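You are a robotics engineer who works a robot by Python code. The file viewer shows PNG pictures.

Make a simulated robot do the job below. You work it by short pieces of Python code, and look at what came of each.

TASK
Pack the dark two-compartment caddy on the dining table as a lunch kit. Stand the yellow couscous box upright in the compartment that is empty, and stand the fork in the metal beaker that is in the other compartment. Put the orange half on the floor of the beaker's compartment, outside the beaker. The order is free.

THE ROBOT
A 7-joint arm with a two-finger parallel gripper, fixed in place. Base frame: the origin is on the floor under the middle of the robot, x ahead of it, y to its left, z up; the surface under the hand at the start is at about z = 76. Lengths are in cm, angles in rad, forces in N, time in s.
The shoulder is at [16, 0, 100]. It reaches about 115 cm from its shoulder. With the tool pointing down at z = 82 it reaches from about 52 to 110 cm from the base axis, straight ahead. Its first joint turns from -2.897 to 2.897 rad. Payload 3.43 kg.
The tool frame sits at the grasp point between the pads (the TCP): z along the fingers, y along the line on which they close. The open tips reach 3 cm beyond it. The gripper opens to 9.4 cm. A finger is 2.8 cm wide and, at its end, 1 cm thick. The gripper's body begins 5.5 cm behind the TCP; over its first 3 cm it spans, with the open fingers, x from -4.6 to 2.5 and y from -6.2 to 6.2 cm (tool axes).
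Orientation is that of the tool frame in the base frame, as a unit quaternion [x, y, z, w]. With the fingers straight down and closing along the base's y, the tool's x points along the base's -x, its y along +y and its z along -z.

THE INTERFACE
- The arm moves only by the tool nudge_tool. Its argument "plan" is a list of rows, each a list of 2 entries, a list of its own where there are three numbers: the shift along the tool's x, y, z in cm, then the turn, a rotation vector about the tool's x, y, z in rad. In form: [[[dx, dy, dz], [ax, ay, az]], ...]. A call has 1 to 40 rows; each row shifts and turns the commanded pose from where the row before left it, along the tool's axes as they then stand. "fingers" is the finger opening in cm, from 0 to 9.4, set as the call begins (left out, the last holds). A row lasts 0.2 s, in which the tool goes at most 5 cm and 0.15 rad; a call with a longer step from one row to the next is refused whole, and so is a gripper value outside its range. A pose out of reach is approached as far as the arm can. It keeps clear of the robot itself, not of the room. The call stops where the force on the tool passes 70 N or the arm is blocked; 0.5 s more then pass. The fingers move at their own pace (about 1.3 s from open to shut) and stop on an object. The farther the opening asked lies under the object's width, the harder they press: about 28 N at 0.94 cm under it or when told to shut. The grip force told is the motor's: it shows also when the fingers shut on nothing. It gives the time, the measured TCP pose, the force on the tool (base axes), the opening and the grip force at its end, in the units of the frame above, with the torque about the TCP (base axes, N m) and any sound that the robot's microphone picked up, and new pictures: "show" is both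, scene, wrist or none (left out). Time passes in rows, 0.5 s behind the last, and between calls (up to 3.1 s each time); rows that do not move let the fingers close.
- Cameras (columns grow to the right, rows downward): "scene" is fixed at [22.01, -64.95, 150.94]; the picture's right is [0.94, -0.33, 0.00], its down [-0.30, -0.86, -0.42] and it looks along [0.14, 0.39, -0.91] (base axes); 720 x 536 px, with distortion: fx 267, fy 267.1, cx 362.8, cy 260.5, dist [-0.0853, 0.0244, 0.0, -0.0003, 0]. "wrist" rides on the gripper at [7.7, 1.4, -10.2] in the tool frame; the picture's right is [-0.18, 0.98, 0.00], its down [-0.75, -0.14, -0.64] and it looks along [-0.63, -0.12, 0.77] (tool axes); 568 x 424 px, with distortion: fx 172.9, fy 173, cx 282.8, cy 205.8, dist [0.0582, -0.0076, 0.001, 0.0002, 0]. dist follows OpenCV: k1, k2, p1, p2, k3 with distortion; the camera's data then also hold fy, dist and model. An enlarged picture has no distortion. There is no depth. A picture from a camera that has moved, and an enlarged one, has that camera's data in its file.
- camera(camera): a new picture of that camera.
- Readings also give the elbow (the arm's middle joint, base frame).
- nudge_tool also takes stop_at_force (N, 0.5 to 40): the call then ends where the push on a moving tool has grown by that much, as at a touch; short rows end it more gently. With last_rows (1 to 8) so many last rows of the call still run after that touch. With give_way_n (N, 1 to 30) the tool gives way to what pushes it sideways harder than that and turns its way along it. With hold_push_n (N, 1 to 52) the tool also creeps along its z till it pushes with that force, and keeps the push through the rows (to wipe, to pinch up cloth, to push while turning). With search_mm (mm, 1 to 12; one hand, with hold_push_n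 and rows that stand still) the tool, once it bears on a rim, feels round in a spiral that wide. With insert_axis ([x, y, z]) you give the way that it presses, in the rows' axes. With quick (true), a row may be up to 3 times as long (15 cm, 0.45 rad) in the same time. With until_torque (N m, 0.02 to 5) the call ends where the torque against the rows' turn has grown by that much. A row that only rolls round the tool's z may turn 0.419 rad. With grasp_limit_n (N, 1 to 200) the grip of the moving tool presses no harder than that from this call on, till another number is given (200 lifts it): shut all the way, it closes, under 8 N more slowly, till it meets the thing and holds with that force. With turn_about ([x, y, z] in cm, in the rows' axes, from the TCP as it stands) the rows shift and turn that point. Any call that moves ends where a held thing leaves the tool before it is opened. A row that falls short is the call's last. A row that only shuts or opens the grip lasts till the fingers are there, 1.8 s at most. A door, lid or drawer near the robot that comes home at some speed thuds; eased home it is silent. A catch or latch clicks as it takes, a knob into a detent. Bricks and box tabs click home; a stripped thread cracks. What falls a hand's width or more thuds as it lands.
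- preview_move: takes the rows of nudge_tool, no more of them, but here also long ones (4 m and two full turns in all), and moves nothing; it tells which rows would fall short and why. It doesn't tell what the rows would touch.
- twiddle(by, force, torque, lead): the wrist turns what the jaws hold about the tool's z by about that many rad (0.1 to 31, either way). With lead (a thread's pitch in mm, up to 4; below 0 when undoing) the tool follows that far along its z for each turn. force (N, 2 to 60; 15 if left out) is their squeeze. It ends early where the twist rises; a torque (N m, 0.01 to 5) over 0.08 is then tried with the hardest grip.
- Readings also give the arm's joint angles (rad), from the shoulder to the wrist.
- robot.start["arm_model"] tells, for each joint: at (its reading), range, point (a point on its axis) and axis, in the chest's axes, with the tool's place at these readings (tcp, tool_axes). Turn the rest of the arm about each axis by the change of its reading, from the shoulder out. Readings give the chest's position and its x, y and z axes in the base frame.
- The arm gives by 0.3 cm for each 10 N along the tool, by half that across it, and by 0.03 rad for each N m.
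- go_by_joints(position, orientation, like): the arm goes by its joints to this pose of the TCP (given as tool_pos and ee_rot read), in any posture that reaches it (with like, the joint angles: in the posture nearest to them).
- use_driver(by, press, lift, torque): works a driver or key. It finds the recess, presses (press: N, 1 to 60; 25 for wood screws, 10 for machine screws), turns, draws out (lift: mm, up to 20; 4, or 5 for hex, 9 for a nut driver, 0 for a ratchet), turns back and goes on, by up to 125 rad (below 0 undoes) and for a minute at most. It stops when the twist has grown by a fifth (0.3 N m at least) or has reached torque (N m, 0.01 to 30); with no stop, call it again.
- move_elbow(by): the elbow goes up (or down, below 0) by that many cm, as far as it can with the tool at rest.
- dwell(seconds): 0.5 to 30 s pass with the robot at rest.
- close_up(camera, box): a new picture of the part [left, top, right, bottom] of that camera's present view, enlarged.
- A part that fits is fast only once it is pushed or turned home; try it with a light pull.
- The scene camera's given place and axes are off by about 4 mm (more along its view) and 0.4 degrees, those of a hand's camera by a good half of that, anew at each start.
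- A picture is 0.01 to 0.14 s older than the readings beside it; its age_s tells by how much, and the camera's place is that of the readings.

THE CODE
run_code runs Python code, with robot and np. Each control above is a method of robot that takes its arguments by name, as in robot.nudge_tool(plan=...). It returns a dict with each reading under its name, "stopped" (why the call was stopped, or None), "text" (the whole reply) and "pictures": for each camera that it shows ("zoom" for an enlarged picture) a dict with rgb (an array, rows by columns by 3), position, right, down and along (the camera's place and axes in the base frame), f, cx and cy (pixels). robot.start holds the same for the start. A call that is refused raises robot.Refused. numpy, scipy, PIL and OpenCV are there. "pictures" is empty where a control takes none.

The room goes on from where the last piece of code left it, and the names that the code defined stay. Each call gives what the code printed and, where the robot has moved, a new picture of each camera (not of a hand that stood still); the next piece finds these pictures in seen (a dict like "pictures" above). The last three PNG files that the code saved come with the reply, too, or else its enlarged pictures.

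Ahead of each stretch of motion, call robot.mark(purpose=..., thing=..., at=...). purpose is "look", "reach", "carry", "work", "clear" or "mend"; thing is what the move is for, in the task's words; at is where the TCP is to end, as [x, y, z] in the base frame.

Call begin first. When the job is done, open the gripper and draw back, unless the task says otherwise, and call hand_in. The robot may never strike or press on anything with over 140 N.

Request:
begin()

```text
The code runs in /workdir/runs/start0.
t: 0.0
tool_pos: [42.93, -31.46, 119.21]
ee_rot: [-0.001, 1.0, 0.0, 0.0]
ft_force: [-0.9, 0.7, -0.1]
torque: [-0.01, 0.02, -0.02]
width: 9.4
finger_force: 0.0
joint angles: [0.845, -0.122, -0.017, 2.018, -0.002, 1.244, -0.86]
elbow: [14.67, 1.26, 149.98]
chest position: [16.0, -0.0, 99.76]
chest axes: [[1.0, -0.0001, -0.0004], [0.0001, 1.0, 0.0], [0.0004, 0.0, 1.0]]
at 0 s; pictures: scene, wrist
```

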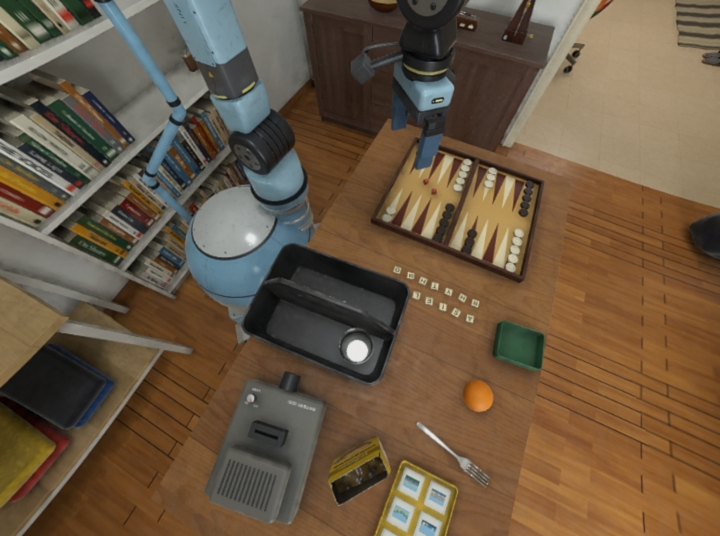

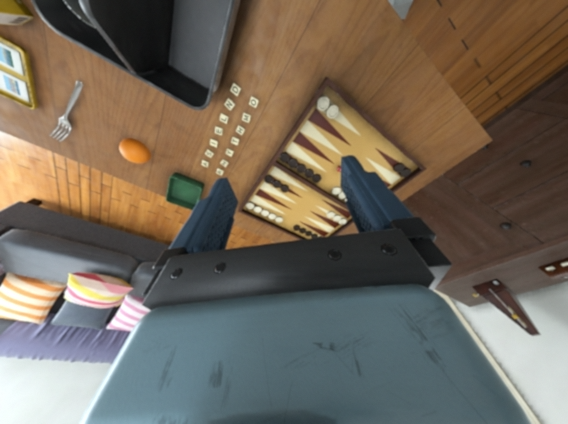

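```python
print(robot.start.keys())
for k,v in robot.start.items():
    if k not in('pictures',): print(k, v)
for c,p in robot.start['pictures'].items():
    print(c,{k:v for k,v in p.items() if k!='rgb'})
from PIL import Image
z1=robot.close_up(camera='scene',box=[230,230,430,400])
z2=robot.close_up(camera='scene',box=[310,410,430,520])
z3=robot.close_up(camera='scene',box=[400,365,530,500])
print(z1['text'])
for i,z in enumerate((z1,z2,z3)):
    p=z['pictures']['zoom']; print({k:v for k,v in p.items() if k!='rgb'}, p['rgb'].shape)
```

```text
dict_keys(['stopped', 'text', 't', 'tool_pos', 'ee_rot', 'ft_force', 'torque', 'width', 'finger_force', 'joint angles', 'elbow', 'chest position', 'chest axes', 'pictures', 'arm_model'])
stopped None
text t: 0.0
tool_pos: [42.93, -31.46, 119.21]
ee_rot: [-0.001, 1.0, 0.0, 0.0]
ft_force: [-0.9, 0.7, -0.1]
torque: [-0.01, 0.02, -0.02]
width: 9.4
finger_force: 0.0
joint angles: [0.845, -0.122, -0.017, 2.018, -0.002, 1.244, -0.86]
elbow: [14.67, 1.26, 149.98]
chest position: [16.0, -0.0, 99.76]
chest axes: [[1.0, -0.0001, -0.0004], [0.0001, 1.0, 0.0], [0.0004, 0.0, 1.0]]
t 0.0
tool_pos [42.93, -31.46, 119.21]
ee_rot [-0.001, 1.0, 0.0, 0.0]
ft_force [-0.9, 0.7, -0.1]
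torque [-0.01, 0.02, -0.02]
width 9.4
finger_force 0.0
joint angles [0.845, -0.122, -0.017, 2.018, -0.002, 1.244, -0.86]
elbow [14.67, 1.26, 149.98]
chest position [16.0, -0.0, 99.76]
chest axes [[1.0, -0.0001, -0.0004], [0.0001, 1.0, 0.0], [0.0004, 0.0, 1.0]]
arm_model {'at': [0.84491, -0.12182, -0.0171, 2.0183, -0.00209, 1.24494, -0.86132], 'range': [[-2.86234, 2.86234], [-1.46608, 2.05949], [-2.56563, 2.56563], [0.03491, 2.56563], [-2.86234, 2.86234], [-2.00713, 2.00713], [-3.00197, 3.00197]], 'point': [[-0.03, 0.0, -15.85], [-0.04, 0.0, 0.15], [-1.25, 1.36, 14.99], [-1.3, 1.3, 50.12], [8.31, -9.91, 49.66], [26.86, -31.5, 40.05], [26.86, -31.5, 33.05]], 'axis': [[0.0004, 0.0, -1.0], [0.7479, 0.6638, 0.0003], [-0.081, 0.0908, 0.9926], [0.7591, 0.651, 0.0024], [0.6174, -0.7187, -0.3198], [0.7586, 0.6515, 0.0004], [0.0005, 0.0, -1.0]], 'slides': [False, False, False, False, False, False, False], 'tcp': [26.87, -31.5, 19.55], 'tool_axes': [[-1.0, -0.0001, -0.0005], [-0.0001, 1.0, 0.0], [0.0005, 0.0, -1.0]]}
scene {'position': array([ 22.01, -64.95, 150.94]), 'right': array([ 0.9428, -0.3334,  0.    ]), 'down': array([-0.3027, -0.8561, -0.4188]), 'along': array([ 0.1396,  0.3948, -0.9081]), 'f': 267.0, 'cx': 362.8, 'cy': 260.5, 'fy': 267.1, 'dist': array([-0.0853,  0.0244,  0.    , -0.0003,  0.    ]), 'model': 'radial', 'age_s': 0.104}
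wrist {'position': array([ 35.24, -30.12, 129.47]), 'right': array([0.1839, 0.9829, 0.0016]), 'down': array([ 0.7531, -0.142 ,  0.6425]), 'along': array([ 0.6317, -0.117 , -0.7664]), 'f': 172.9, 'cx': 282.8, 'cy': 205.8, 'fy': 173.0, 'dist': array([ 0.0582, -0.0076,  0.001 ,  0.0002,  0.    ]), 'model': 'radial', 'age_s': 0.03}
3.06 times; it has an f, cx and cy of its own
{'position': array([ 22.01, -64.95, 150.94]), 'right': array([ 0.9428, -0.3334,  0.    ]), 'down': array([-0.3027, -0.8561, -0.4188]), 'along': array([ 0.1396,  0.3948, -0.9081]), 'f': 817.2, 'cx': 465.8, 'cy': 95.1, 'age_s': 0.104} (540, 720, 3)
{'position': array([ 22.01, -64.95, 150.94]), 'right': array([ 0.9428, -0.3334,  0.    ]), 'down': array([-0.3027, -0.8561, -0.4188]), 'along': array([ 0.1396,  0.3948, -0.9081]), 'f': 1159.0, 'cx': 325.9, 'cy': -665.9, 'age_s': 0.104} (540, 720, 3)
{'position': array([ 22.01, -64.95, 150.94]), 'right': array([ 0.9428, -0.3334,  0.    ]), 'down': array([-0.3027, -0.8561, -0.4188]), 'along': array([ 0.1396,  0.3948, -0.9081]), 'f': 948.8, 'cx': -27.5, 'cy': -376.7, 'age_s': 0.104} (540, 720, 3)
at 0 s; pictures: 002_zoom.png, 003_zoom.png, 004_zoom.png
```

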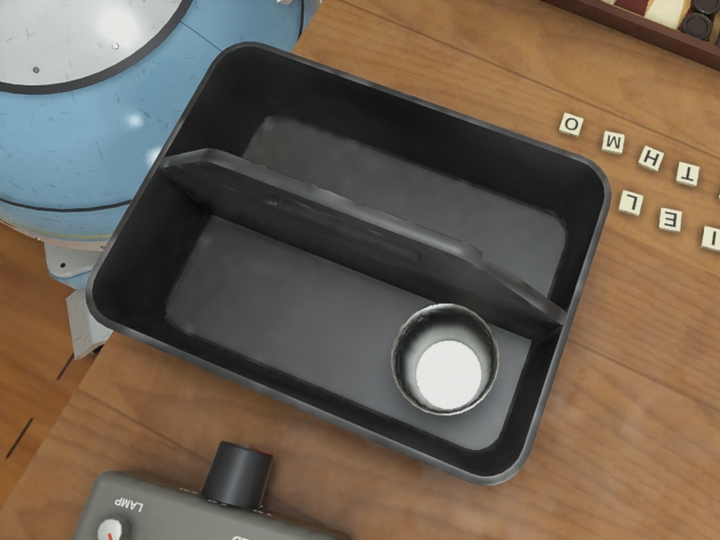

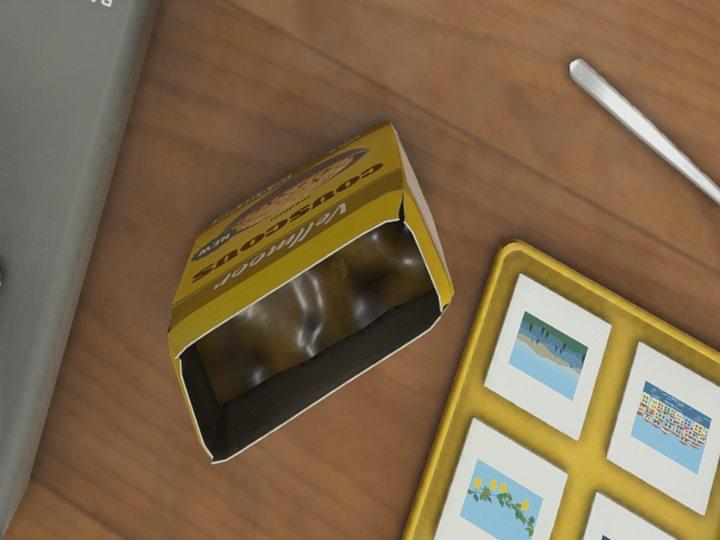

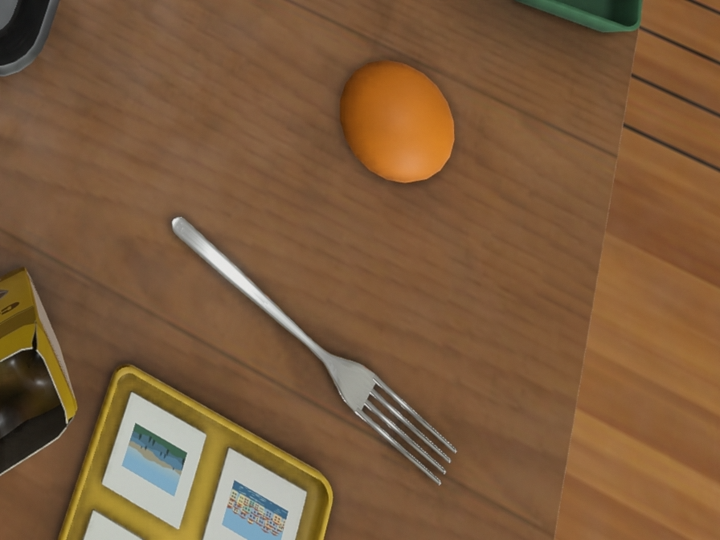

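```python
import cv2
from scipy.spatial.transform import Rotation as Rot
def ray(p,u,v):
    fx=p['f']; fy=p.get('fy',fx)
    if 'dist' in p and p['dist'] is not None:
        K=np.array([[fx,0,p['cx']],[0,fy,p['cy']],[0,0,1]])
        x,y=cv2.undistortPointsIter(np.array([[[u,v]]],float),K,np.array(p['dist'],float),None,None,(3,100,1e-9))[0,0]
    else: x=(u-p['cx'])/fx; y=(v-p['cy'])/fy
    d=x*np.array(p['right'])+y*np.array(p['down'])+np.array(p['along'])
    return np.array(p['position'],float), d/np.linalg.norm(d)
def onz(p,u,v,z):
    o,d=ray(p,u,v); return o+d*(z-o[2])/d[2]
def proj(p,P):
    P=np.array(P,float)-p['position']
    c=np.array([P@p['right'],P@p['down'],P@p['along']])
    fx=p['f']; fy=p.get('fy',fx)
    K=np.array([[fx,0,p['cx']],[0,fy,p['cy']],[0,0,1]])
    dist=np.array(p['dist'],float) if 'dist' in p else np.zeros(5)
    return cv2.projectPoints(c[None],np.zeros(3),np.zeros(3),K,dist)[0][0,0]
def tri(*obs):
    A=np.zeros((3,3));b=np.zeros(3);rs=[]
    for p,u,v in obs:
        o,d=ray(p,u,v);M=np.eye(3)-np.outer(d,d);A+=M;b+=M@o;rs.append((o,M))
    X=np.linalg.solve(A,b)
    return X,[round(float(np.linalg.norm(M@(X-o))),2) for o,M in rs]
np.set_printoptions(precision=2,suppress=True)
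S0=robot.start['pictures']['scene'];W0=robot.start['pictures']['wrist']
Z1,Z2,Z3=[z['pictures']['zoom'] for z in (z1,z2,z3)]
def zoom(cam,box): return robot.close_up(camera=cam,box=box)['pictures']['zoom']
W1=zoom('wrist',[30,60,170,175]);W2=zoom('wrist',[20,0,260,130]);W3=zoom('wrist',[160,70,290,215])
```

```text
at 0 s; pictures: 005_zoom.png, 006_zoom.png, 007_zoom.png
```

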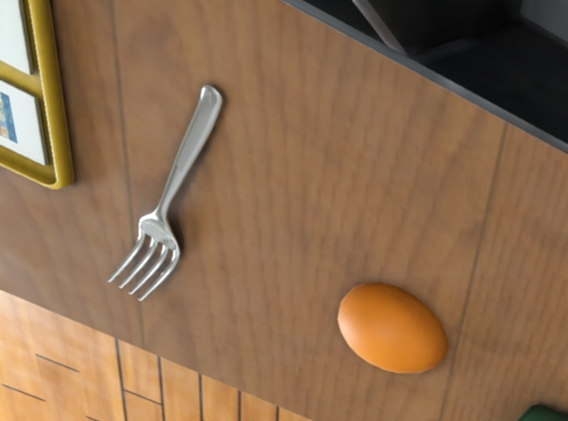

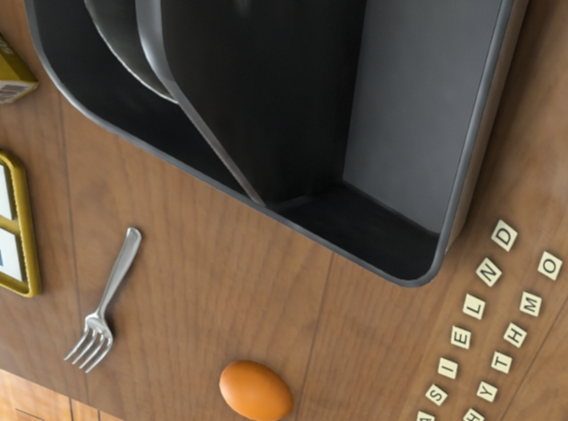

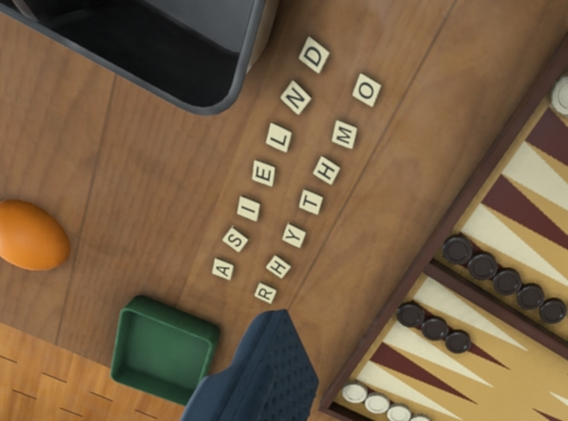

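```python
print('O',tri((Z1,571,124),(W3,366,90)))
print('M',tri((Z1,613,141),(W3,344,134)))
print('L',tri((Z1,630,202),(W3,278,137)))
print('E',tri((Z1,670,219),(W3,263,173)))
print('fork end',tri((Z3,175,220),(W1,211,86)))
print('tine a',tri((Z3,456,451),(W1,139,300)))
print('tine d',tri((Z3,441,484),(W1,108,282)))
print('neck',tri((Z3,326,358),(W1,161,212)))
print('orange',tri((Z3,397,122),(W1,392,328)))
print('divider end',tri((Z1,565,320),(W2,263,207)))
print('divider shoulder',tri((Z1,480,255),(W2,168,80)))
print('rim corner',tri((Z1,604,174),(W2,425,283)))
print('rim corner2',tri((Z1,513,478),(W2,55,80)))
A=zoom('scene',[320,310,400,390]);B=zoom('scene',[235,240,335,345]);C=zoom('wrist',[0,0,90,70])
```

```text
O (array([ 42.33, -39.13,  76.75]), [0.2, 0.2])
M (array([ 45.43, -42.18,  76.88]), [0.16, 0.16])
L (array([ 44.51, -48.36,  76.79]), [0.21, 0.21])
E (array([ 47.33, -51.1 ,  76.79]), [0.18, 0.18])
fork end (array([ 31.7 , -78.64,  76.45]), [0.13, 0.13])
tine a (array([ 42.61, -94.88,  78.06]), [0.22, 0.22])
tine d (array([ 40.98, -95.96,  78.  ]), [0.25, 0.25])
neck (array([ 37.61, -88.56,  76.93]), [0.19, 0.19])
orange (array([ 48.71, -78.45,  76.56]), [0.17, 0.17])
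divider end (array([ 32.92, -57.66,  87.42]), [0.32, 0.32])
divider shoulder (array([ 27.64, -52.86,  96.44]), [0.32, 0.32])
rim corner (array([ 40.19, -47.89,  87.57]), [0.15, 0.15])
rim corner2 (array([ 24.83, -66.35,  87.79]), [0.18, 0.18])
at 0 s; pictures: 008_zoom.png, 009_zoom.png, 010_zoom.png
```

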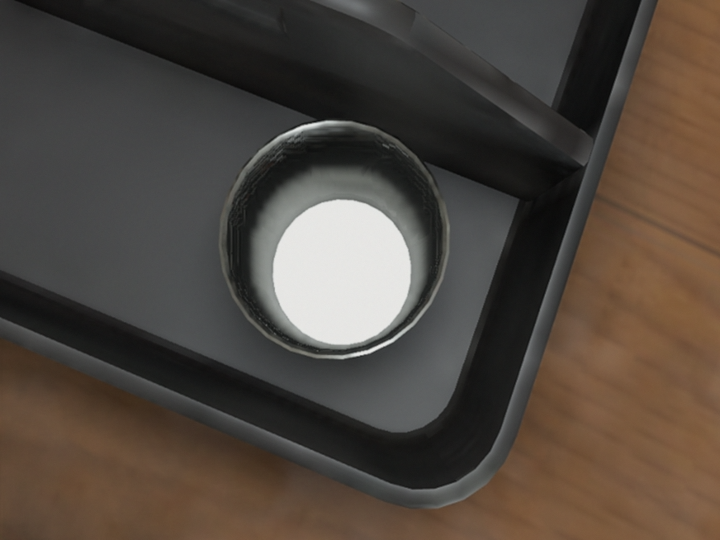

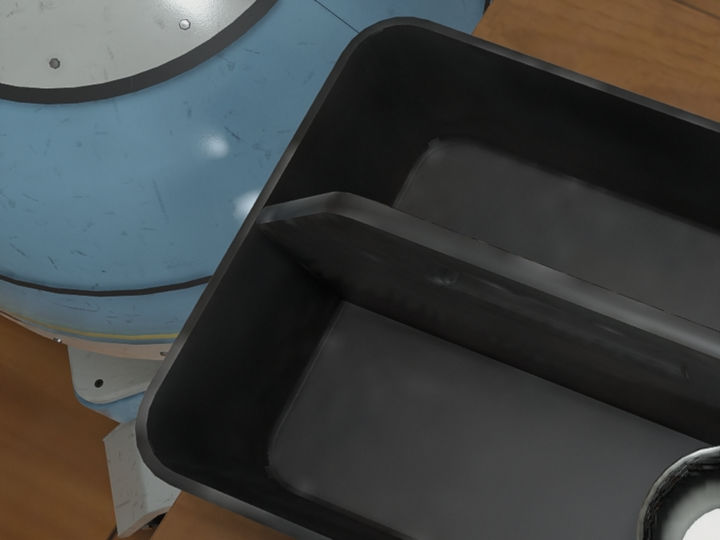

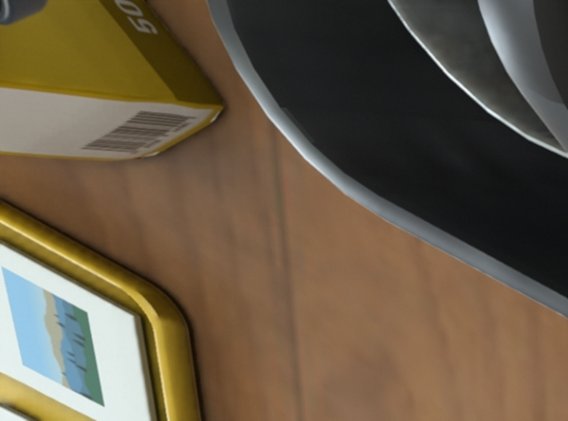

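```python
ZT=76.1
print('rim')
for uv in [(245,43),(215,62),(160,163),(88,290),(100,322),(490,484),(525,460),(567,322),(611,195),(590,158)]: print(uv,onz(Z1,*uv,87.6))
print('floor')
for uv in [(270,115),(243,155),(213,215),(167,310),(185,333),(480,449),(500,430),(531,339),(550,295),(566,230),(550,212)]: print(uv,onz(Z1,*uv,76.5))
print('handle')
for uv in [(210,150),(205,162),(470,244),(462,256),(480,255)]: print(uv,onz(Z1,*uv,96.4))
print('beaker')
for z in (84,86,88,90):
    P=np.array([onz(A,*uv,z) for uv in [(220,240),(450,240),(335,120),(335,358)]]);print(z,P.mean(0),np.linalg.norm(P[0]-P[1]),np.linalg.norm(P[2]-P[3]))
    print('   wrist',[round(float(np.linalg.norm(onz(C,*uv,z)-P.mean(0))),2) for uv in [(390,0),(440,65),(500,118),(565,155)]])
P=np.array([onz(A,*uv,76.8) for uv in [(273,272),(411,272),(342,199),(342,345)]]);print(P.mean(0),np.linalg.norm(P[0]-P[1]),np.linalg.norm(P[2]-P[3]))
print('box')
print(tri((Z2,391,122),(C,224,106)))
for uv in [(391,122),(199,229)]: print(onz(Z2,*uv,ZT))
for z in (88,90,92,94):
    P=np.array([onz(Z2,*uv,z) for uv in [(403,187),(168,332),(212,462),(453,298)]]);print(z,P.tolist() and P, np.linalg.norm(P[0]-P[1]),np.linalg.norm(P[0]-P[3]))
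print('orange')
P=np.array([onz(Z3,*uv,76.3) for uv in [(341,115),(454,130),(385,61),(407,182),(352,78),(440,170),(430,78),(362,162)]]);print(P,P.mean(0))
def ortho(p,z,x0,x1,y0,y1,s=8):
    xs=np.arange(x0,x1,1/s);ys=np.arange(y1,y0,-1/s)
    X,Y=np.meshgrid(xs,ys);P=np.stack([X,Y,np.full_like(X,z)],-1).reshape(-1,3)-p['position']
    c=np.stack([P@p['right'],P@p['down'],P@p['along']],-1)
    fx=p['f']; fy=p.get('fy',fx);K=np.array([[fx,0,p['cx']],[0,fy,p['cy']],[0,0,1]])
    uv=cv2.projectPoints(c,np.zeros(3),np.zeros(3),K,np.array(p.get('dist',np.zeros(5)),float))[0].reshape(X.shape+(2,)).astype(np.float32)
    im=cv2.remap(p['rgb'],uv[...,0],uv[...,1],cv2.INTER_CUBIC)
    for x in range(int(np.ceil(x0/10))*10,int(x1),10):
        cv2.line(im,(int((x-x0)*s),0),(int((x-x0)*s),im.shape[0]),(0,255,255),1);cv2.putText(im,str(x),(int((x-x0)*s)+2,12),0,.4,(255,255,255))
    for y in range(int(np.ceil(y0/10))*10,int(y1),10):
        cv2.line(im,(0,int((y1-y)*s)),(im.shape[1],int((y1-y)*s)),(0,255,255),1);cv2.putText(im,str(y),(2,int((y1-y)*s)-2),0,.4,(255,255,255))
    return im
Image.fromarray(ortho(S0,ZT,-25,70,-115,-20)).save('o.png')
```

```text
rim
(245, 43) [ 15.12 -26.18  87.6 ]
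(215, 62) [ 12.24 -27.15  87.6 ]
(160, 163) [  6.   -34.83  87.6 ]
(88, 290) [ -1.14 -43.29  87.6 ]
(100, 322) [ -0.65 -46.01  87.6 ]
(490, 484) [ 23.35 -66.24  87.6 ]
(525, 460) [ 26.22 -65.62  87.6 ]
(567, 322) [ 32.66 -57.79  87.6 ]
(611, 195) [ 39.84 -49.7   87.6 ]
(590, 158) [ 39.5  -46.21  87.6 ]
floor
(270, 115) [ 14.42 -28.16  76.5 ]
(243, 155) [ 10.94 -31.41  76.5 ]
(213, 215) [  6.93 -36.36  76.5 ]
(167, 310) [  1.19 -43.63  76.5 ]
(185, 333) [  2.32 -46.15  76.5 ]
(480, 449) [ 23.71 -63.7   76.5 ]
(500, 430) [ 25.8  -62.88  76.5 ]
(531, 339) [ 30.98 -56.83  76.5 ]
(550, 295) [ 33.99 -53.82  76.5 ]
(566, 230) [ 37.64 -48.76  76.5 ]
(550, 212) [ 36.89 -46.65  76.5 ]
handle
(210, 150) [ 11.77 -39.22  96.4 ]
(205, 162) [ 11.24 -40.    96.4 ]
(470, 244) [ 26.96 -51.81  96.4 ]
(462, 256) [ 26.17 -52.41  96.4 ]
(480, 255) [ 27.34 -52.75  96.4 ]
beaker
84 [ 23.2  -56.79  84.  ] 8.462232418307236 8.4008865248016
   wrist [7.42, 7.21, 6.73, 6.04]
86 [ 23.16 -57.03  86.  ] 8.209402050266986 8.14988901883203
   wrist [5.67, 5.6, 5.35, 5.0]
88 [ 23.13 -57.28  88.  ] 7.956571682226732 7.89889151286245
   wrist [3.98, 4.16, 4.27, 4.39]
90 [ 23.09 -57.52  90.  ] 7.703741314186482 7.647894006892878
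   wrist [2.52, 3.12, 3.73, 4.39]
[ 23.17 -57.24  76.8 ] 5.5823344798367724 5.619286545820561
box
(array([ 21.36, -77.96,  75.95]), [0.19, 0.19])
[ 21.18 -77.87  76.1 ]
[ 10.02 -78.91  76.1 ]
88 [[ 20.95 -78.27  88.  ]
 [  9.63 -79.68  88.  ]
 [ 10.16 -84.35  88.  ]
 [ 21.57 -82.67  88.  ]] 11.40619776007713 4.446003847940731
90 [[ 20.99 -77.85  90.  ]
 [ 10.03 -79.21  90.  ]
 [ 10.54 -83.74  90.  ]
 [ 21.59 -82.11  90.  ]] 11.043751056547512 4.304726318613107
92 [[ 21.02 -77.42  92.  ]
 [ 10.42 -78.74  92.  ]
 [ 10.92 -83.12  92.  ]
 [ 21.6  -81.55  92.  ]] 10.681304353017888 4.1634487892854555
94 [[ 21.05 -77.    94.  ]
 [ 10.81 -78.27  94.  ]
 [ 11.29 -82.5   94.  ]
 [ 21.61 -80.98  94.  ]] 10.318857649488272 4.022171259957817
orange
[[ 45.16 -76.78  76.3 ]
 [ 52.11 -80.22  76.3 ]
 [ 49.79 -74.78  76.3 ]
 [ 47.42 -81.89  76.3 ]
 [ 47.03 -74.97  76.3 ]
 [ 49.92 -82.01  76.3 ]
 [ 52.24 -76.81  76.3 ]
 [ 45.12 -79.81  76.3 ]] [ 48.6  -78.41  76.3 ]
at 0 s; pictures: o.png
```

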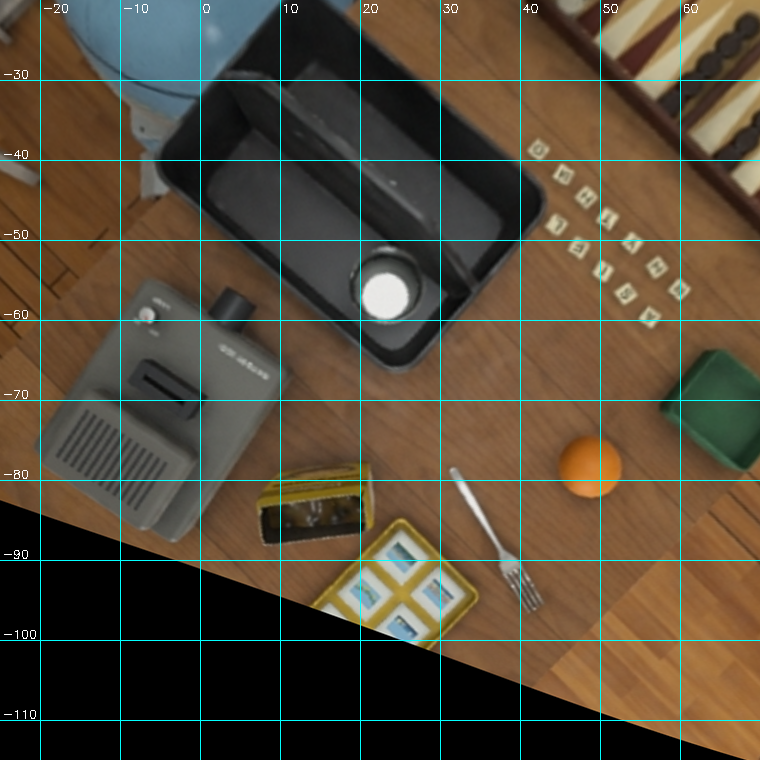

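```python
G=zoom('scene',[330,0,500,180])
def draw(p,pts,name,gamma=1.0,lines=()):
    im=(255*(p['rgb']/255.)**gamma).astype(np.uint8).copy()
    for P in pts:
        u,v=proj(p,P);cv2.circle(im,(int(round(u)),int(round(v))),2,(255,0,0),-1)
    for a,b in lines:
        a=np.array(a,float);b=np.array(b,float)
        q=np.array([proj(p,a+(b-a)*t) for t in np.linspace(0,1,8)]).round().astype(np.int32)
        cv2.polylines(im,[q],False,(0,255,0),1)
    Image.fromarray(im).save(name)
R0=Rot.from_quat(robot.start['ee_rot']).as_matrix();P0=np.array(robot.start['tool_pos'])
T=lambda *a:P0+R0@np.array(a,float)
def boxl(T,x,y,z):
    L=[]
    for i in (0,1):
        for j in (0,1):
            L+= [(T(x[0],y[i],z[j]),T(x[1],y[i],z[j])),(T(x[i],y[0],z[j]),T(x[i],y[1],z[j])),(T(x[i],y[j],z[0]),T(x[i],y[j],z[1]))]
    return L
draw(G,[T(0,0,0),T(7.7,1.4,-10.2),T(0,4.7,3),T(0,-4.7,3),T(0,0,-13.5),T(0,0,-20.5)],'g.png',.7,boxl(T,(-4.6,2.5),(-6.2,6.2),(-5.5,-8.5)))
draw(G,[],'g0.png',.7)
Image.fromarray(W0['rgb']).resize((1136,848),Image.BICUBIC).save('w.png')
```

```text
at 0 s; pictures: g.png, g0.png, w.png
```

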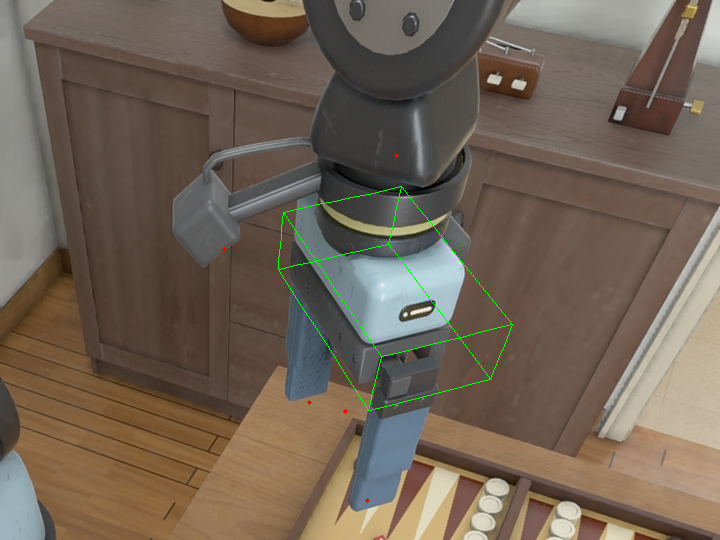

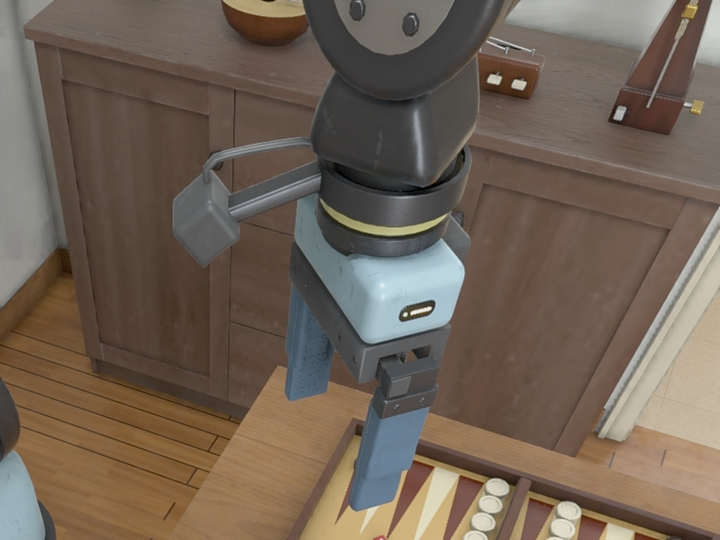

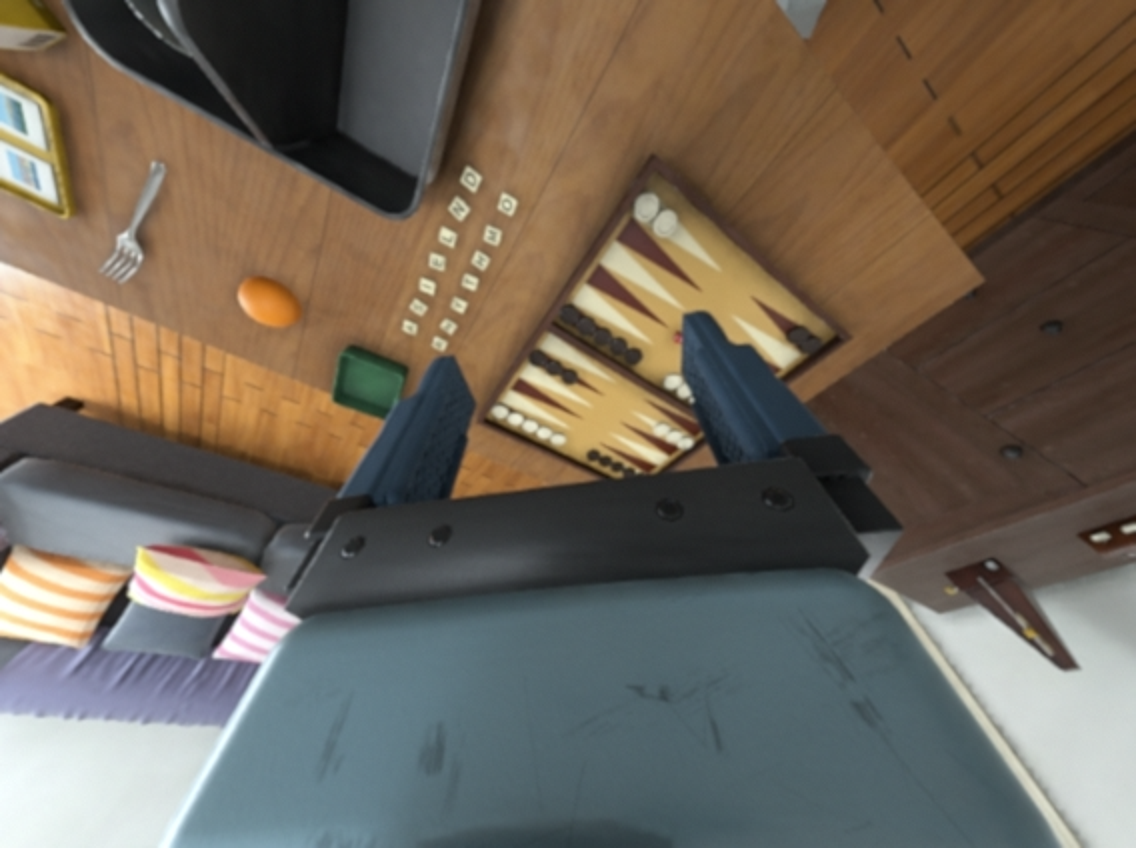

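```python
from scipy.spatial.transform import Slerp
from scipy.ndimage import gaussian_filter1d
last=robot.start
def pose(): return np.array(last['tool_pos'],float),Rot.from_quat(last['ee_rot'])
def ori(yaw,tilt=0):
    # yaw of tool x (deg); tilt>0 : tool z leans toward tool-x heading
    h=np.array([np.cos(np.radians(yaw)),np.sin(np.radians(yaw)),0]);t=np.radians(tilt)
    z=h*np.sin(t)+np.array([0,0,-1])*np.cos(t);x=h*np.cos(t)+np.array([0,0,1])*np.sin(t)
    return Rot.from_matrix(np.stack([x,np.cross(z,x),z],1))
def path(wps,v=4.0,w=0.12,sm=0.5,start=None):
    p0,r0=start or pose()
    P=[p0]+[np.array(a,float) for a,_ in wps];Rs=[r0]
    for _,r in wps: Rs.append(Rs[-1] if r is None else r)
    s=[0]
    for i in range(1,len(P)): s.append(s[-1]+max(np.linalg.norm(P[i]-P[i-1])/v,(Rs[i-1].inv()*Rs[i]).magnitude()/w,1e-3))
    s=np.array(s);ss=np.linspace(0,s[-1],600)
    X=np.stack([np.interp(ss,s,np.array(P)[:,k]) for k in range(3)],1)
    Q=Slerp(s,Rot.concatenate(Rs))(ss).as_quat()
    for i in range(1,len(Q)):
        if Q[i]@Q[i-1]<0:Q[i]*=-1
    Y=np.hstack([X,Q])
    if len(wps)>1 and sm>0:
        n=len(Y);E=np.vstack([2*Y[0]-Y[:0:-1],Y,2*Y[-1]-Y[-2::-1]])
        Y=gaussian_filter1d(E,sm/(ss[1]),axis=0)[n-1:2*n-1]
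    N=int(np.ceil(s[-1]+1.9));wt=np.ones(N)
    for i,k in enumerate((.35,.72)):
        if i<N: wt[i]=min(wt[i],k);wt[-1-i]=min(wt[-1-i],k)
    t=np.concatenate([[0],np.cumsum(wt)])/wt.sum()*s[-1]
    Yr=np.stack([np.interp(t,ss,Y[:,k]) for k in range(7)],1)
    Pr=Yr[:,:3];Rr=Rot.from_quat(Yr[:,3:])
    rows=[[Rr[i].inv().apply(Pr[i+1]-Pr[i]).round(4).tolist(),(Rr[i].inv()*Rr[i+1]).as_rotvec().round(5).tolist()] for i in range(N)]
    return rows,Pr,Rr
def rep(r):
    global last
    last=r;print(r['text'].split('elbow')[0].replace('\n',' | '),'| stopped:',r['stopped'])
    extra=[l for l in r['text'].split('\n') if not l.startswith(('t:','tool_pos','ee_rot','ft_force','torque','width','finger_force','joint','elbow','chest'))]
    if extra: print(extra)
    return r
def go(wps,v=4.0,w=0.12,sm=.5,**k):
    rows,_,_=path(wps,v,w,sm);return rep(robot.nudge_tool(plan=rows,**k))
Zr=[[0,0,0],[0,0,0]]
U=np.array([np.cos(np.radians(-40)),np.sin(np.radians(-40)),0]);V=np.array([-U[1],U[0],0]);CC=np.array([19.4,-46.2,0])
cad=lambda u,v,z:CC+u*U+v*V+np.array([0,0,z])
uvz=lambda P:np.array([(P-CC)@U,(P-CC)@V,P[2]])
Ro=ori(230)
wps=[([48.4,-75,97],Ro),([48.7,-78.4,87],Ro)]
rows,Pr,Rr=path(wps)
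print(robot.preview_move(plan=rows)['text'])
robot.mark(purpose='reach',thing='orange half',at=[48.7,-78.4,79.3])
go(wps,fingers=9.4)
```

```text
every row is in reach
t: 4.5 | tool_pos: [48.58, -78.41, 87.32] | ee_rot: [-0.42, 0.908, 0.003, 0.0] | ft_force: [-0.3, 0.4, -0.4] | torque: [0.01, -0.03, -0.03] | width: 9.4 | finger_force: 0.1 | joint angles: [1.171, 0.976, -0.014, 1.068, 0.012, 1.101, -2.051] |  | stopped: None
at 4 s; pictures: scene, wrist
```

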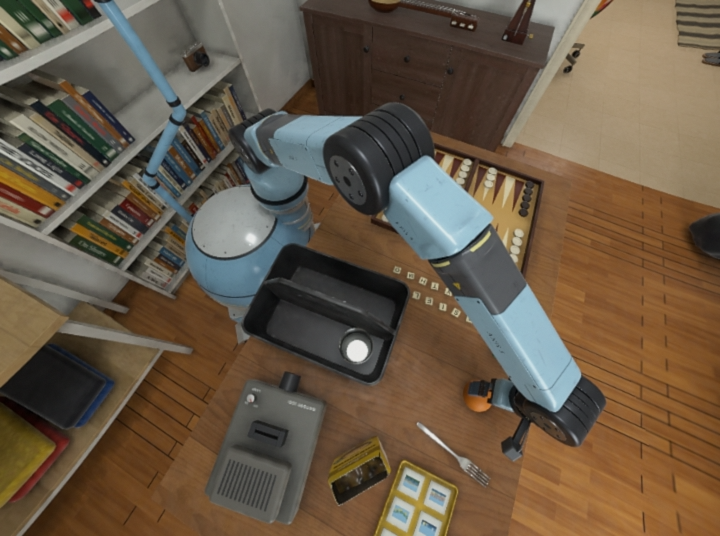

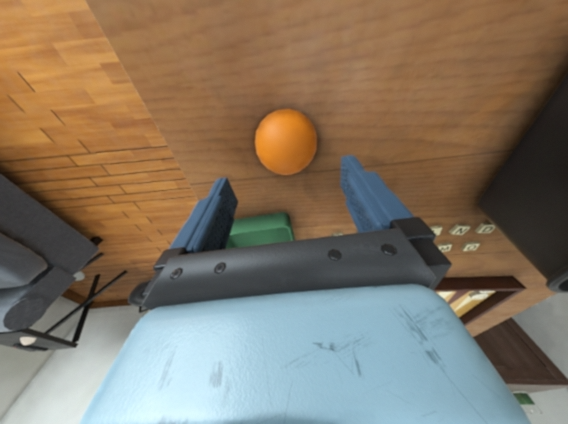

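```python
r=robot.close_up(camera='wrist',box=[226,95,346,185]);print(r['text']);O1=r['pictures']['zoom'];print(O1['position'],seen['wrist']['position'])
print(robot.camera(camera='wrist')['text'])
def ocont(p,seed):
    hsv=cv2.cvtColor(p['rgb'],cv2.COLOR_RGB2HSV);m=((hsv[...,1]>185)&(hsv[...,0]<20)&(hsv[...,0]>5)).astype(np.uint8)
    m=cv2.morphologyEx(m,cv2.MORPH_OPEN,np.ones((3,3)))
    cs=cv2.findContours(m,cv2.RETR_EXTERNAL,cv2.CHAIN_APPROX_NONE)[0];c=max(cs,key=cv2.contourArea)
    return cv2.convexHull(c)[:,0].astype(float)
from scipy.optimize import least_squares
def projn(p,P):
    P=P-p['position'];return np.stack([p['cx']+p['f']*(P@p['right'])/(P@p['along']),p['cy']+p['f']*(P@p['down'])/(P@p['along'])],1)
th=np.linspace(0,2*np.pi,48,endpoint=False);D=np.stack([np.cos(th),np.sin(th)])
def dome(q):
    x,y,z,r,h=q;ph=np.linspace(0,np.pi/2,20)[:,None]
    return np.stack([x+r*np.cos(ph)*np.cos(th),y+r*np.cos(ph)*np.sin(th),z+h*np.sin(ph)+0*th],-1).reshape(-1,3)
obs=[(p,(ocont(p,0)@D).max(0)) for p in (O1,Z3,W1)]
def res(q,obs): return np.concatenate([((projn(p,dome(q))@D).max(0)-s)/p['f']*((np.array(q[:3])-p['position'])@p['along']) for p,s in obs])
s=least_squares(res,[48.6,-78.4,76,3.7,3],args=(obs,));print(s.x,np.abs(s.fun).max())
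for o in obs:
    s=least_squares(lambda q:res([q[0],q[1],76.05,q[2],q[3]],[o]),[48.6,-78.4,3.7,3]);print(s.x,np.abs(s.fun).max())
```

```text
4.77 times; it has an f, cx and cy of its own
[ 42.29 -83.35  97.63] [ 42.29 -83.35  97.63]
taken
[ 48.66 -78.09  76.26   3.74   1.94] 0.7242539351085271
[ 48.17 -78.01   3.7    3.79] 0.03629631579923982
[ 48.51 -78.22   3.68   4.16] 0.10558216794629548
[ 49.08 -78.31   3.63   2.35] 0.6642343912050506
at 4 s; pictures: 015_zoom.png
```

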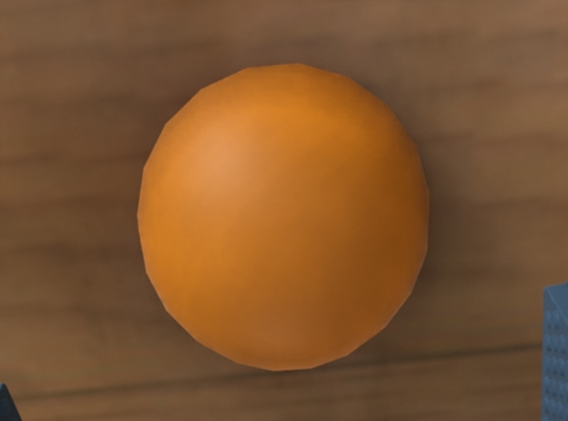

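```python
s=least_squares(res,[48.6,-78.4,76,3.7,3],args=(obs[:2],));print(s.x,np.abs(s.fun).max())
robot.mark(purpose='reach',thing='orange half',at=[48.25,-78.05,79.2])
go([([48.25,-78.05,83],Ro),([48.25,-78.05,79.2],Ro)],v=2,stop_at_force=6)
if not last['stopped']:
    rep(robot.nudge_tool(plan=[Zr]*3,fingers=0,grasp_limit_n=14))
```

```text
[ 48.16 -78.13  76.91   3.68   2.77] 0.21484198187272383
t: 8.1 | tool_pos: [48.41, -78.14, 79.14] | ee_rot: [-0.422, 0.907, -0.004, -0.001] | ft_force: [0.4, -0.5, -0.1] | torque: [0.0, -0.02, 0.0] | width: 9.4 | finger_force: 0.1 | joint angles: [1.176, 1.049, -0.005, 1.119, 0.007, 0.965, -2.056] |  | stopped: None
t: 9.9 | tool_pos: [48.38, -78.09, 79.09] | ee_rot: [-0.424, 0.906, -0.005, 0.0] | ft_force: [0.0, 0.1, 0.1] | mean force: [0.19, -0.18, -0.06] | torque: [-0.01, -0.08, 0.0] | width: 7.49 | finger_force: 12.2 | joint angles: [1.175, 1.049, -0.005, 1.121, 0.005, 0.963, -2.054] |  | stopped: None
['mean force: [0.19, -0.18, -0.06]']
at 10 s; pictures: scene, wrist
```

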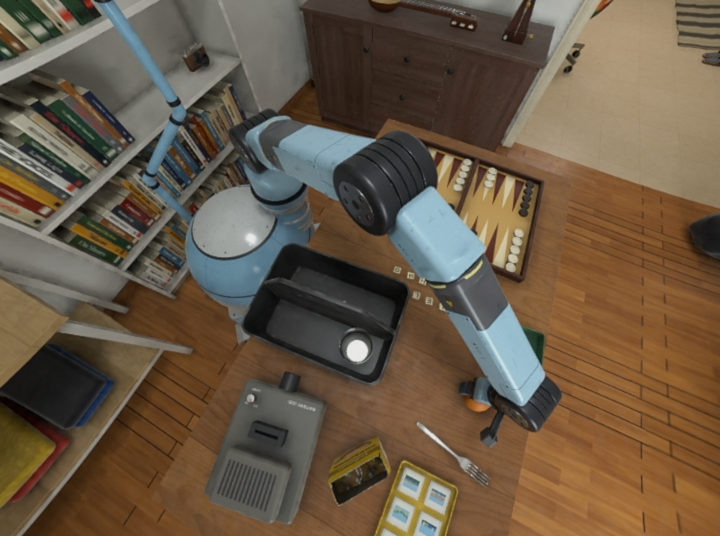

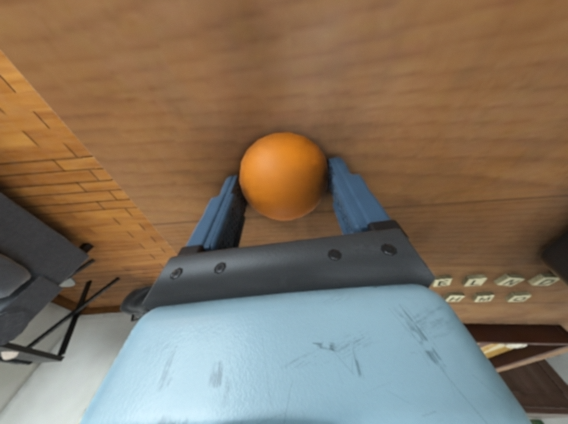

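```python
O2=zoom('wrist',[216,115,352,235]);obs2=[obs[0],(O2,(ocont(O2,0)@D).max(0))]
s=least_squares(res,[48.6,-78.4,76,3.7,3],args=(obs2,));print(s.x,np.abs(s.fun).max())
tgt=cad(-4.5,-6.2,79.6);print(tgt)
wps=[([48.3,-78.1,86],Ro),(cad(30,-7,100),Ro),(cad(0,-6.8,101),Ro),(cad(-4.5,-6.4,98),Ro)]
rows,_,_=path(wps+[(tgt,Ro)]);print(robot.preview_move(plan=rows)['text'])
robot.mark(purpose='carry',thing='orange half',at=tgt.tolist())
go(wps,v=3.2,sm=.8)
```

```text
[ 48.58 -77.68  74.7    3.93   3.84] 0.3370299114767957
[ 11.97 -48.06  79.6 ]
every row is in reach
t: 14.9 | tool_pos: [11.65, -48.35, 98.42] | ee_rot: [-0.424, 0.906, 0.002, -0.002] | ft_force: [-0.4, 0.2, -1.1] | torque: [-0.01, 0.02, -0.03] | width: 7.49 | finger_force: 11.9 | joint angles: [1.581, 0.215, -0.087, 2.159, 0.019, 0.771, -2.553] |  | stopped: None
at 15 s; pictures: scene, wrist, 020_zoom.png
```

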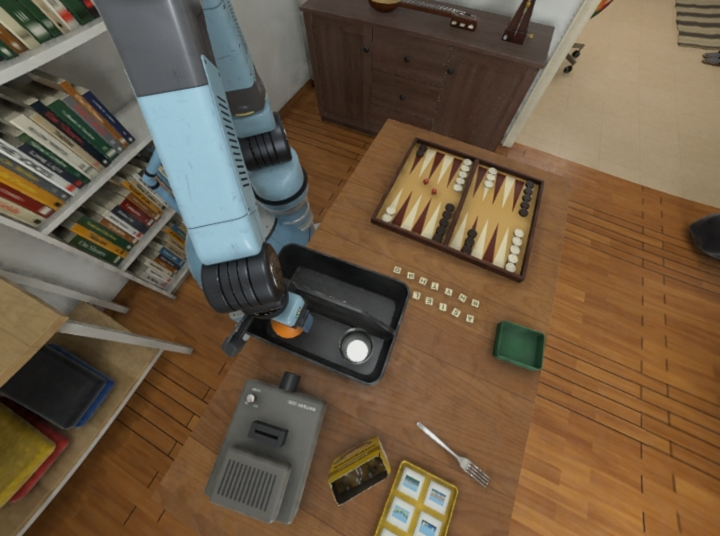

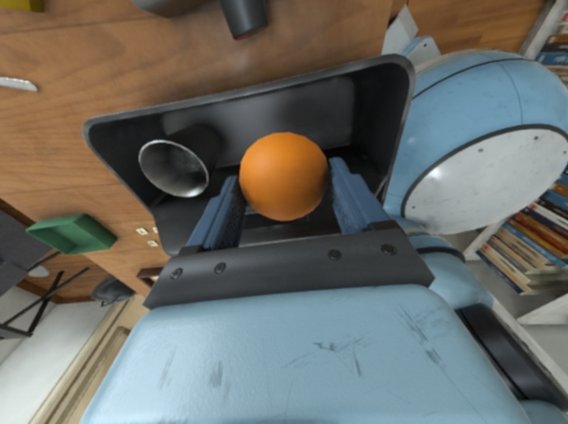

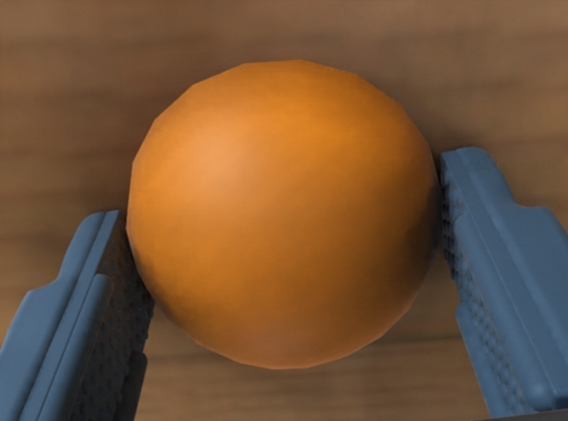

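```python
W4=seen['wrist'];S4=seen['scene']
K1=zoom('wrist',[75,45,425,265]);K2=zoom('wrist',[120,115,235,210]);K3=zoom('scene',[175,225,335,360])
L=[(cad(-17.6,-12.7,87.6),cad(17.6,-12.7,87.6)),(cad(-17.6,-12.7,87.6),cad(-17.6,12.7,87.6)),(cad(17.6,-12.7,87.6),cad(17.6,12.7,87.6)),(cad(-10,0,96.4),cad(10,0,96.4)),(cad(-15.7,-.5,76.4),cad(15.7,-.5,76.4)),(cad(-15.7,-10.7,76.4),cad(15.7,-10.7,76.4))]
draw(K1,[tgt*[1,1,0]+[0,0,76.4]],'k1.png',.6,L)
draw(K2,[np.array([23.13+3.97*np.cos(t),-57.28+3.97*np.sin(t),88]) for t in th[::3]],'k2.png',.6)
p,R=pose();T=lambda *a:p+R.apply(np.array(a,float))
draw(K3,[T(0,0,-20.5)+[d,0,0] for d in (-6,-5,-4,0,4,5,6)]+[T(0,0,3),T(7.7,1.4,-10.2)],'k3.png',.6,L)
```

```text
at 15 s; pictures: k1.png, k2.png, k3.png
```

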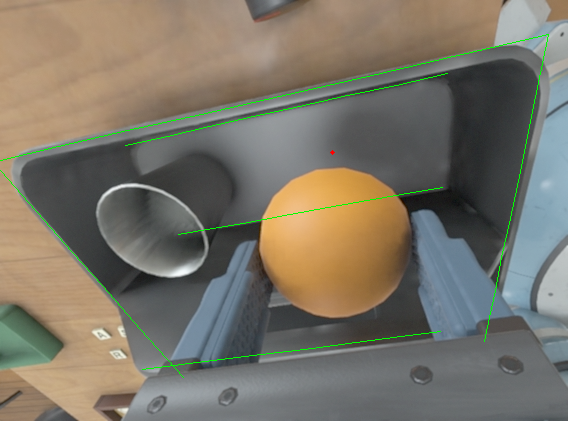

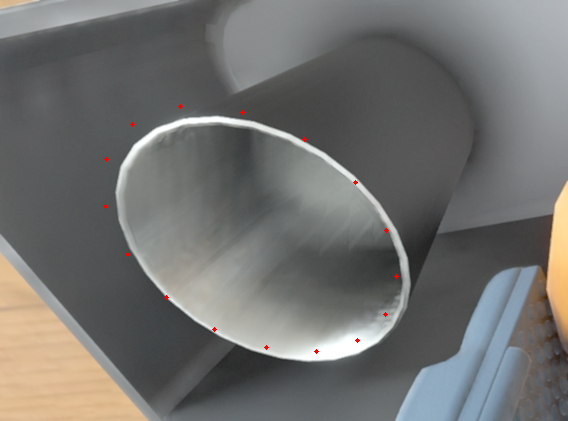

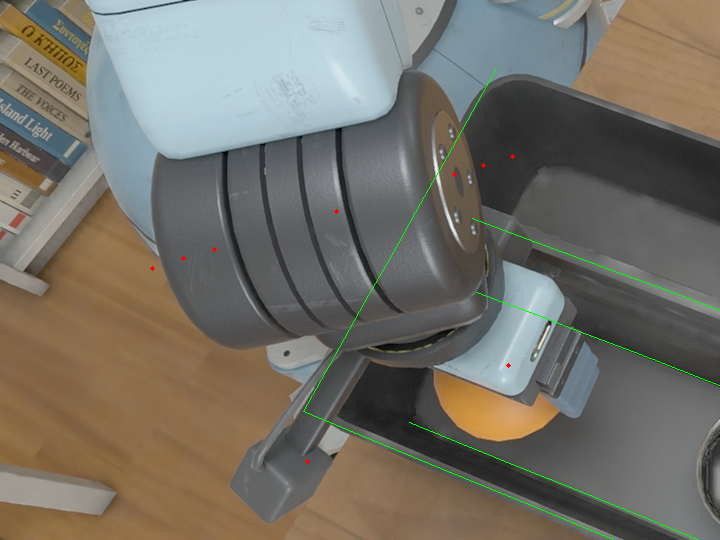

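```python
go([(cad(-4.5,-6.15,83.5),Ro)],v=2.2)
print(uvz(pose()[0]))
if np.linalg.norm(last['ft_force'])<3:
    go([(cad(-4.5,-6.1,79.0),Ro)],v=.4,stop_at_force=2.5)
    print(uvz(pose()[0]))
```

```text
t: 17.0 | tool_pos: [12.1, -47.95, 83.23] | ee_rot: [-0.422, 0.906, 0.0, 0.002] | ft_force: [0.4, 0.1, -0.1] | torque: [0.01, 0.01, 0.01] | width: 7.49 | finger_force: 12.0 | joint angles: [1.607, 0.468, -0.054, 2.255, 0.066, 0.421, -2.59] |  | stopped: None
[-4.47 -6.03 83.23]
t: 20.0 | tool_pos: [12.07, -48.06, 79.47] | ee_rot: [-0.423, 0.906, -0.002, 0.002] | ft_force: [0.1, 0.0, 0.9] | torque: [-0.01, -0.06, -0.04] | width: 7.49 | finger_force: 11.9 | joint angles: [1.623, 0.546, -0.035, 2.257, 0.068, 0.34, -2.592] |  | stopped: stopped in row 13: the force on the tool changed by as much as was asked; the commanded pose now lies on the row's line, as far along as the tool got
["stopped in row 13: the force on the tool changed by as much as was asked; the commanded pose now lies on the row's line, as far along as the tool got"]
[-4.42 -6.14 79.47]
at 20 s; pictures: scene, wrist
```

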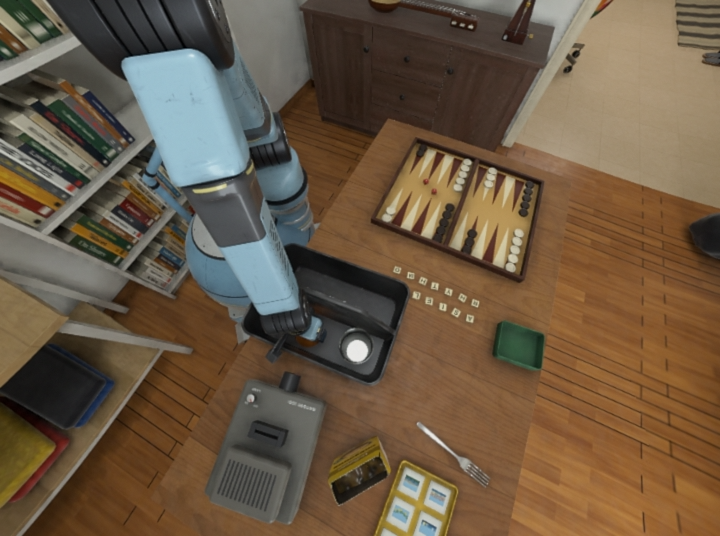

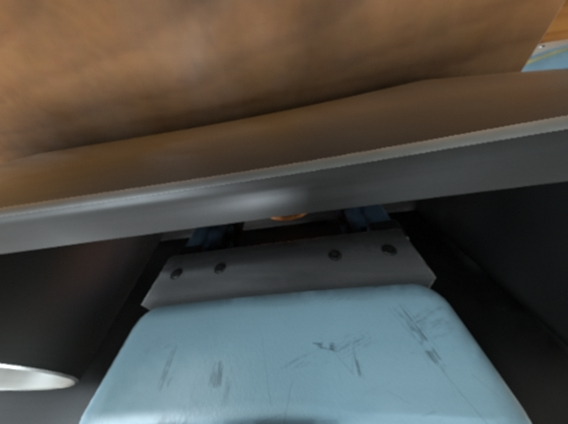

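```python
robot.mark(purpose='clear',thing='orange half',at=cad(-4.5,-6.3,96).tolist())
rep(robot.nudge_tool(plan=[Zr],fingers=9.4))
Rb=ori(186.5)
go([(cad(-4.5,-6.3,95),Ro)],v=3)
robot.mark(purpose='reach',thing='yellow couscous box',at=[15.7,-80.6,89])
go([(cad(-2,-13,100),ori(226)),([15.7,-78,100.5],Rb),([15.7,-80.6,97.5],Rb)],sm=.7)
```

```text
t: 20.8 | tool_pos: [12.08, -48.06, 79.47] | ee_rot: [-0.423, 0.906, 0.002, -0.001] | ft_force: [-0.1, -0.5, -0.4] | mean force: [-0.18, 0.03, 0.25] | torque: [0.02, 0.0, 0.02] | width: 9.37 | finger_force: 0.0 | joint angles: [1.609, 0.546, -0.047, 2.255, 0.063, 0.342, -2.581] |  | stopped: None
['mean force: [-0.18, 0.03, 0.25]']
t: 23.0 | tool_pos: [11.83, -48.06, 95.11] | ee_rot: [-0.422, 0.906, -0.001, 0.001] | ft_force: [0.4, -0.2, 0.4] | torque: [-0.03, 0.03, -0.03] | width: 9.37 | finger_force: 0.1 | joint angles: [1.607, 0.257, -0.056, 2.196, 0.028, 0.689, -2.557] |  | stopped: None
t: 25.9 | tool_pos: [15.9, -80.73, 97.27] | ee_rot: [-0.058, 0.998, 0.0, 0.001] | ft_force: [-0.2, 0.2, 0.4] | torque: [-0.02, 0.0, -0.04] | width: 9.37 | finger_force: 0.1 | joint angles: [1.471, 0.801, -0.19, 1.19, 0.152, 1.164, -1.78] |  | stopped: None
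at 26 s; pictures: scene, wrist
```

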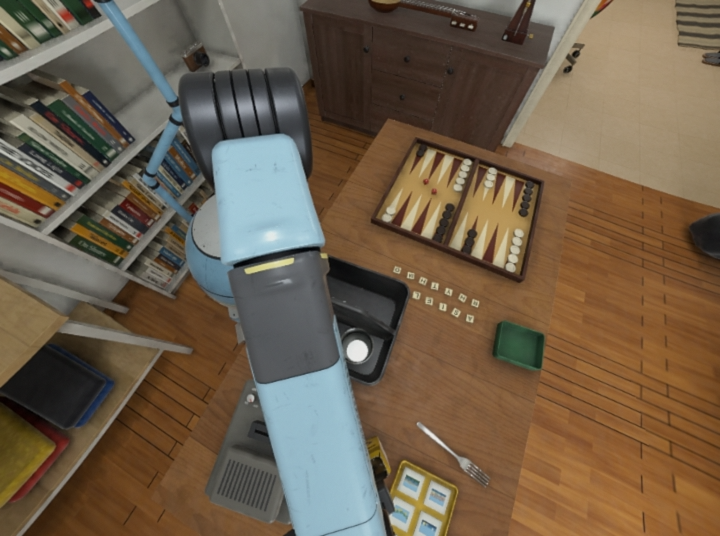

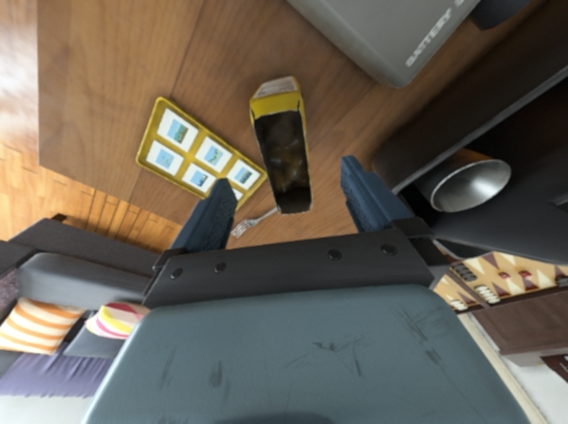

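```python
B1=zoom('wrist',[190,68,390,222]);B2=zoom('wrist',[410,135,530,225]);B3=zoom('wrist',[215,185,305,250])
```

```text
at 26 s; pictures: 034_zoom.png, 035_zoom.png, 036_zoom.png
```

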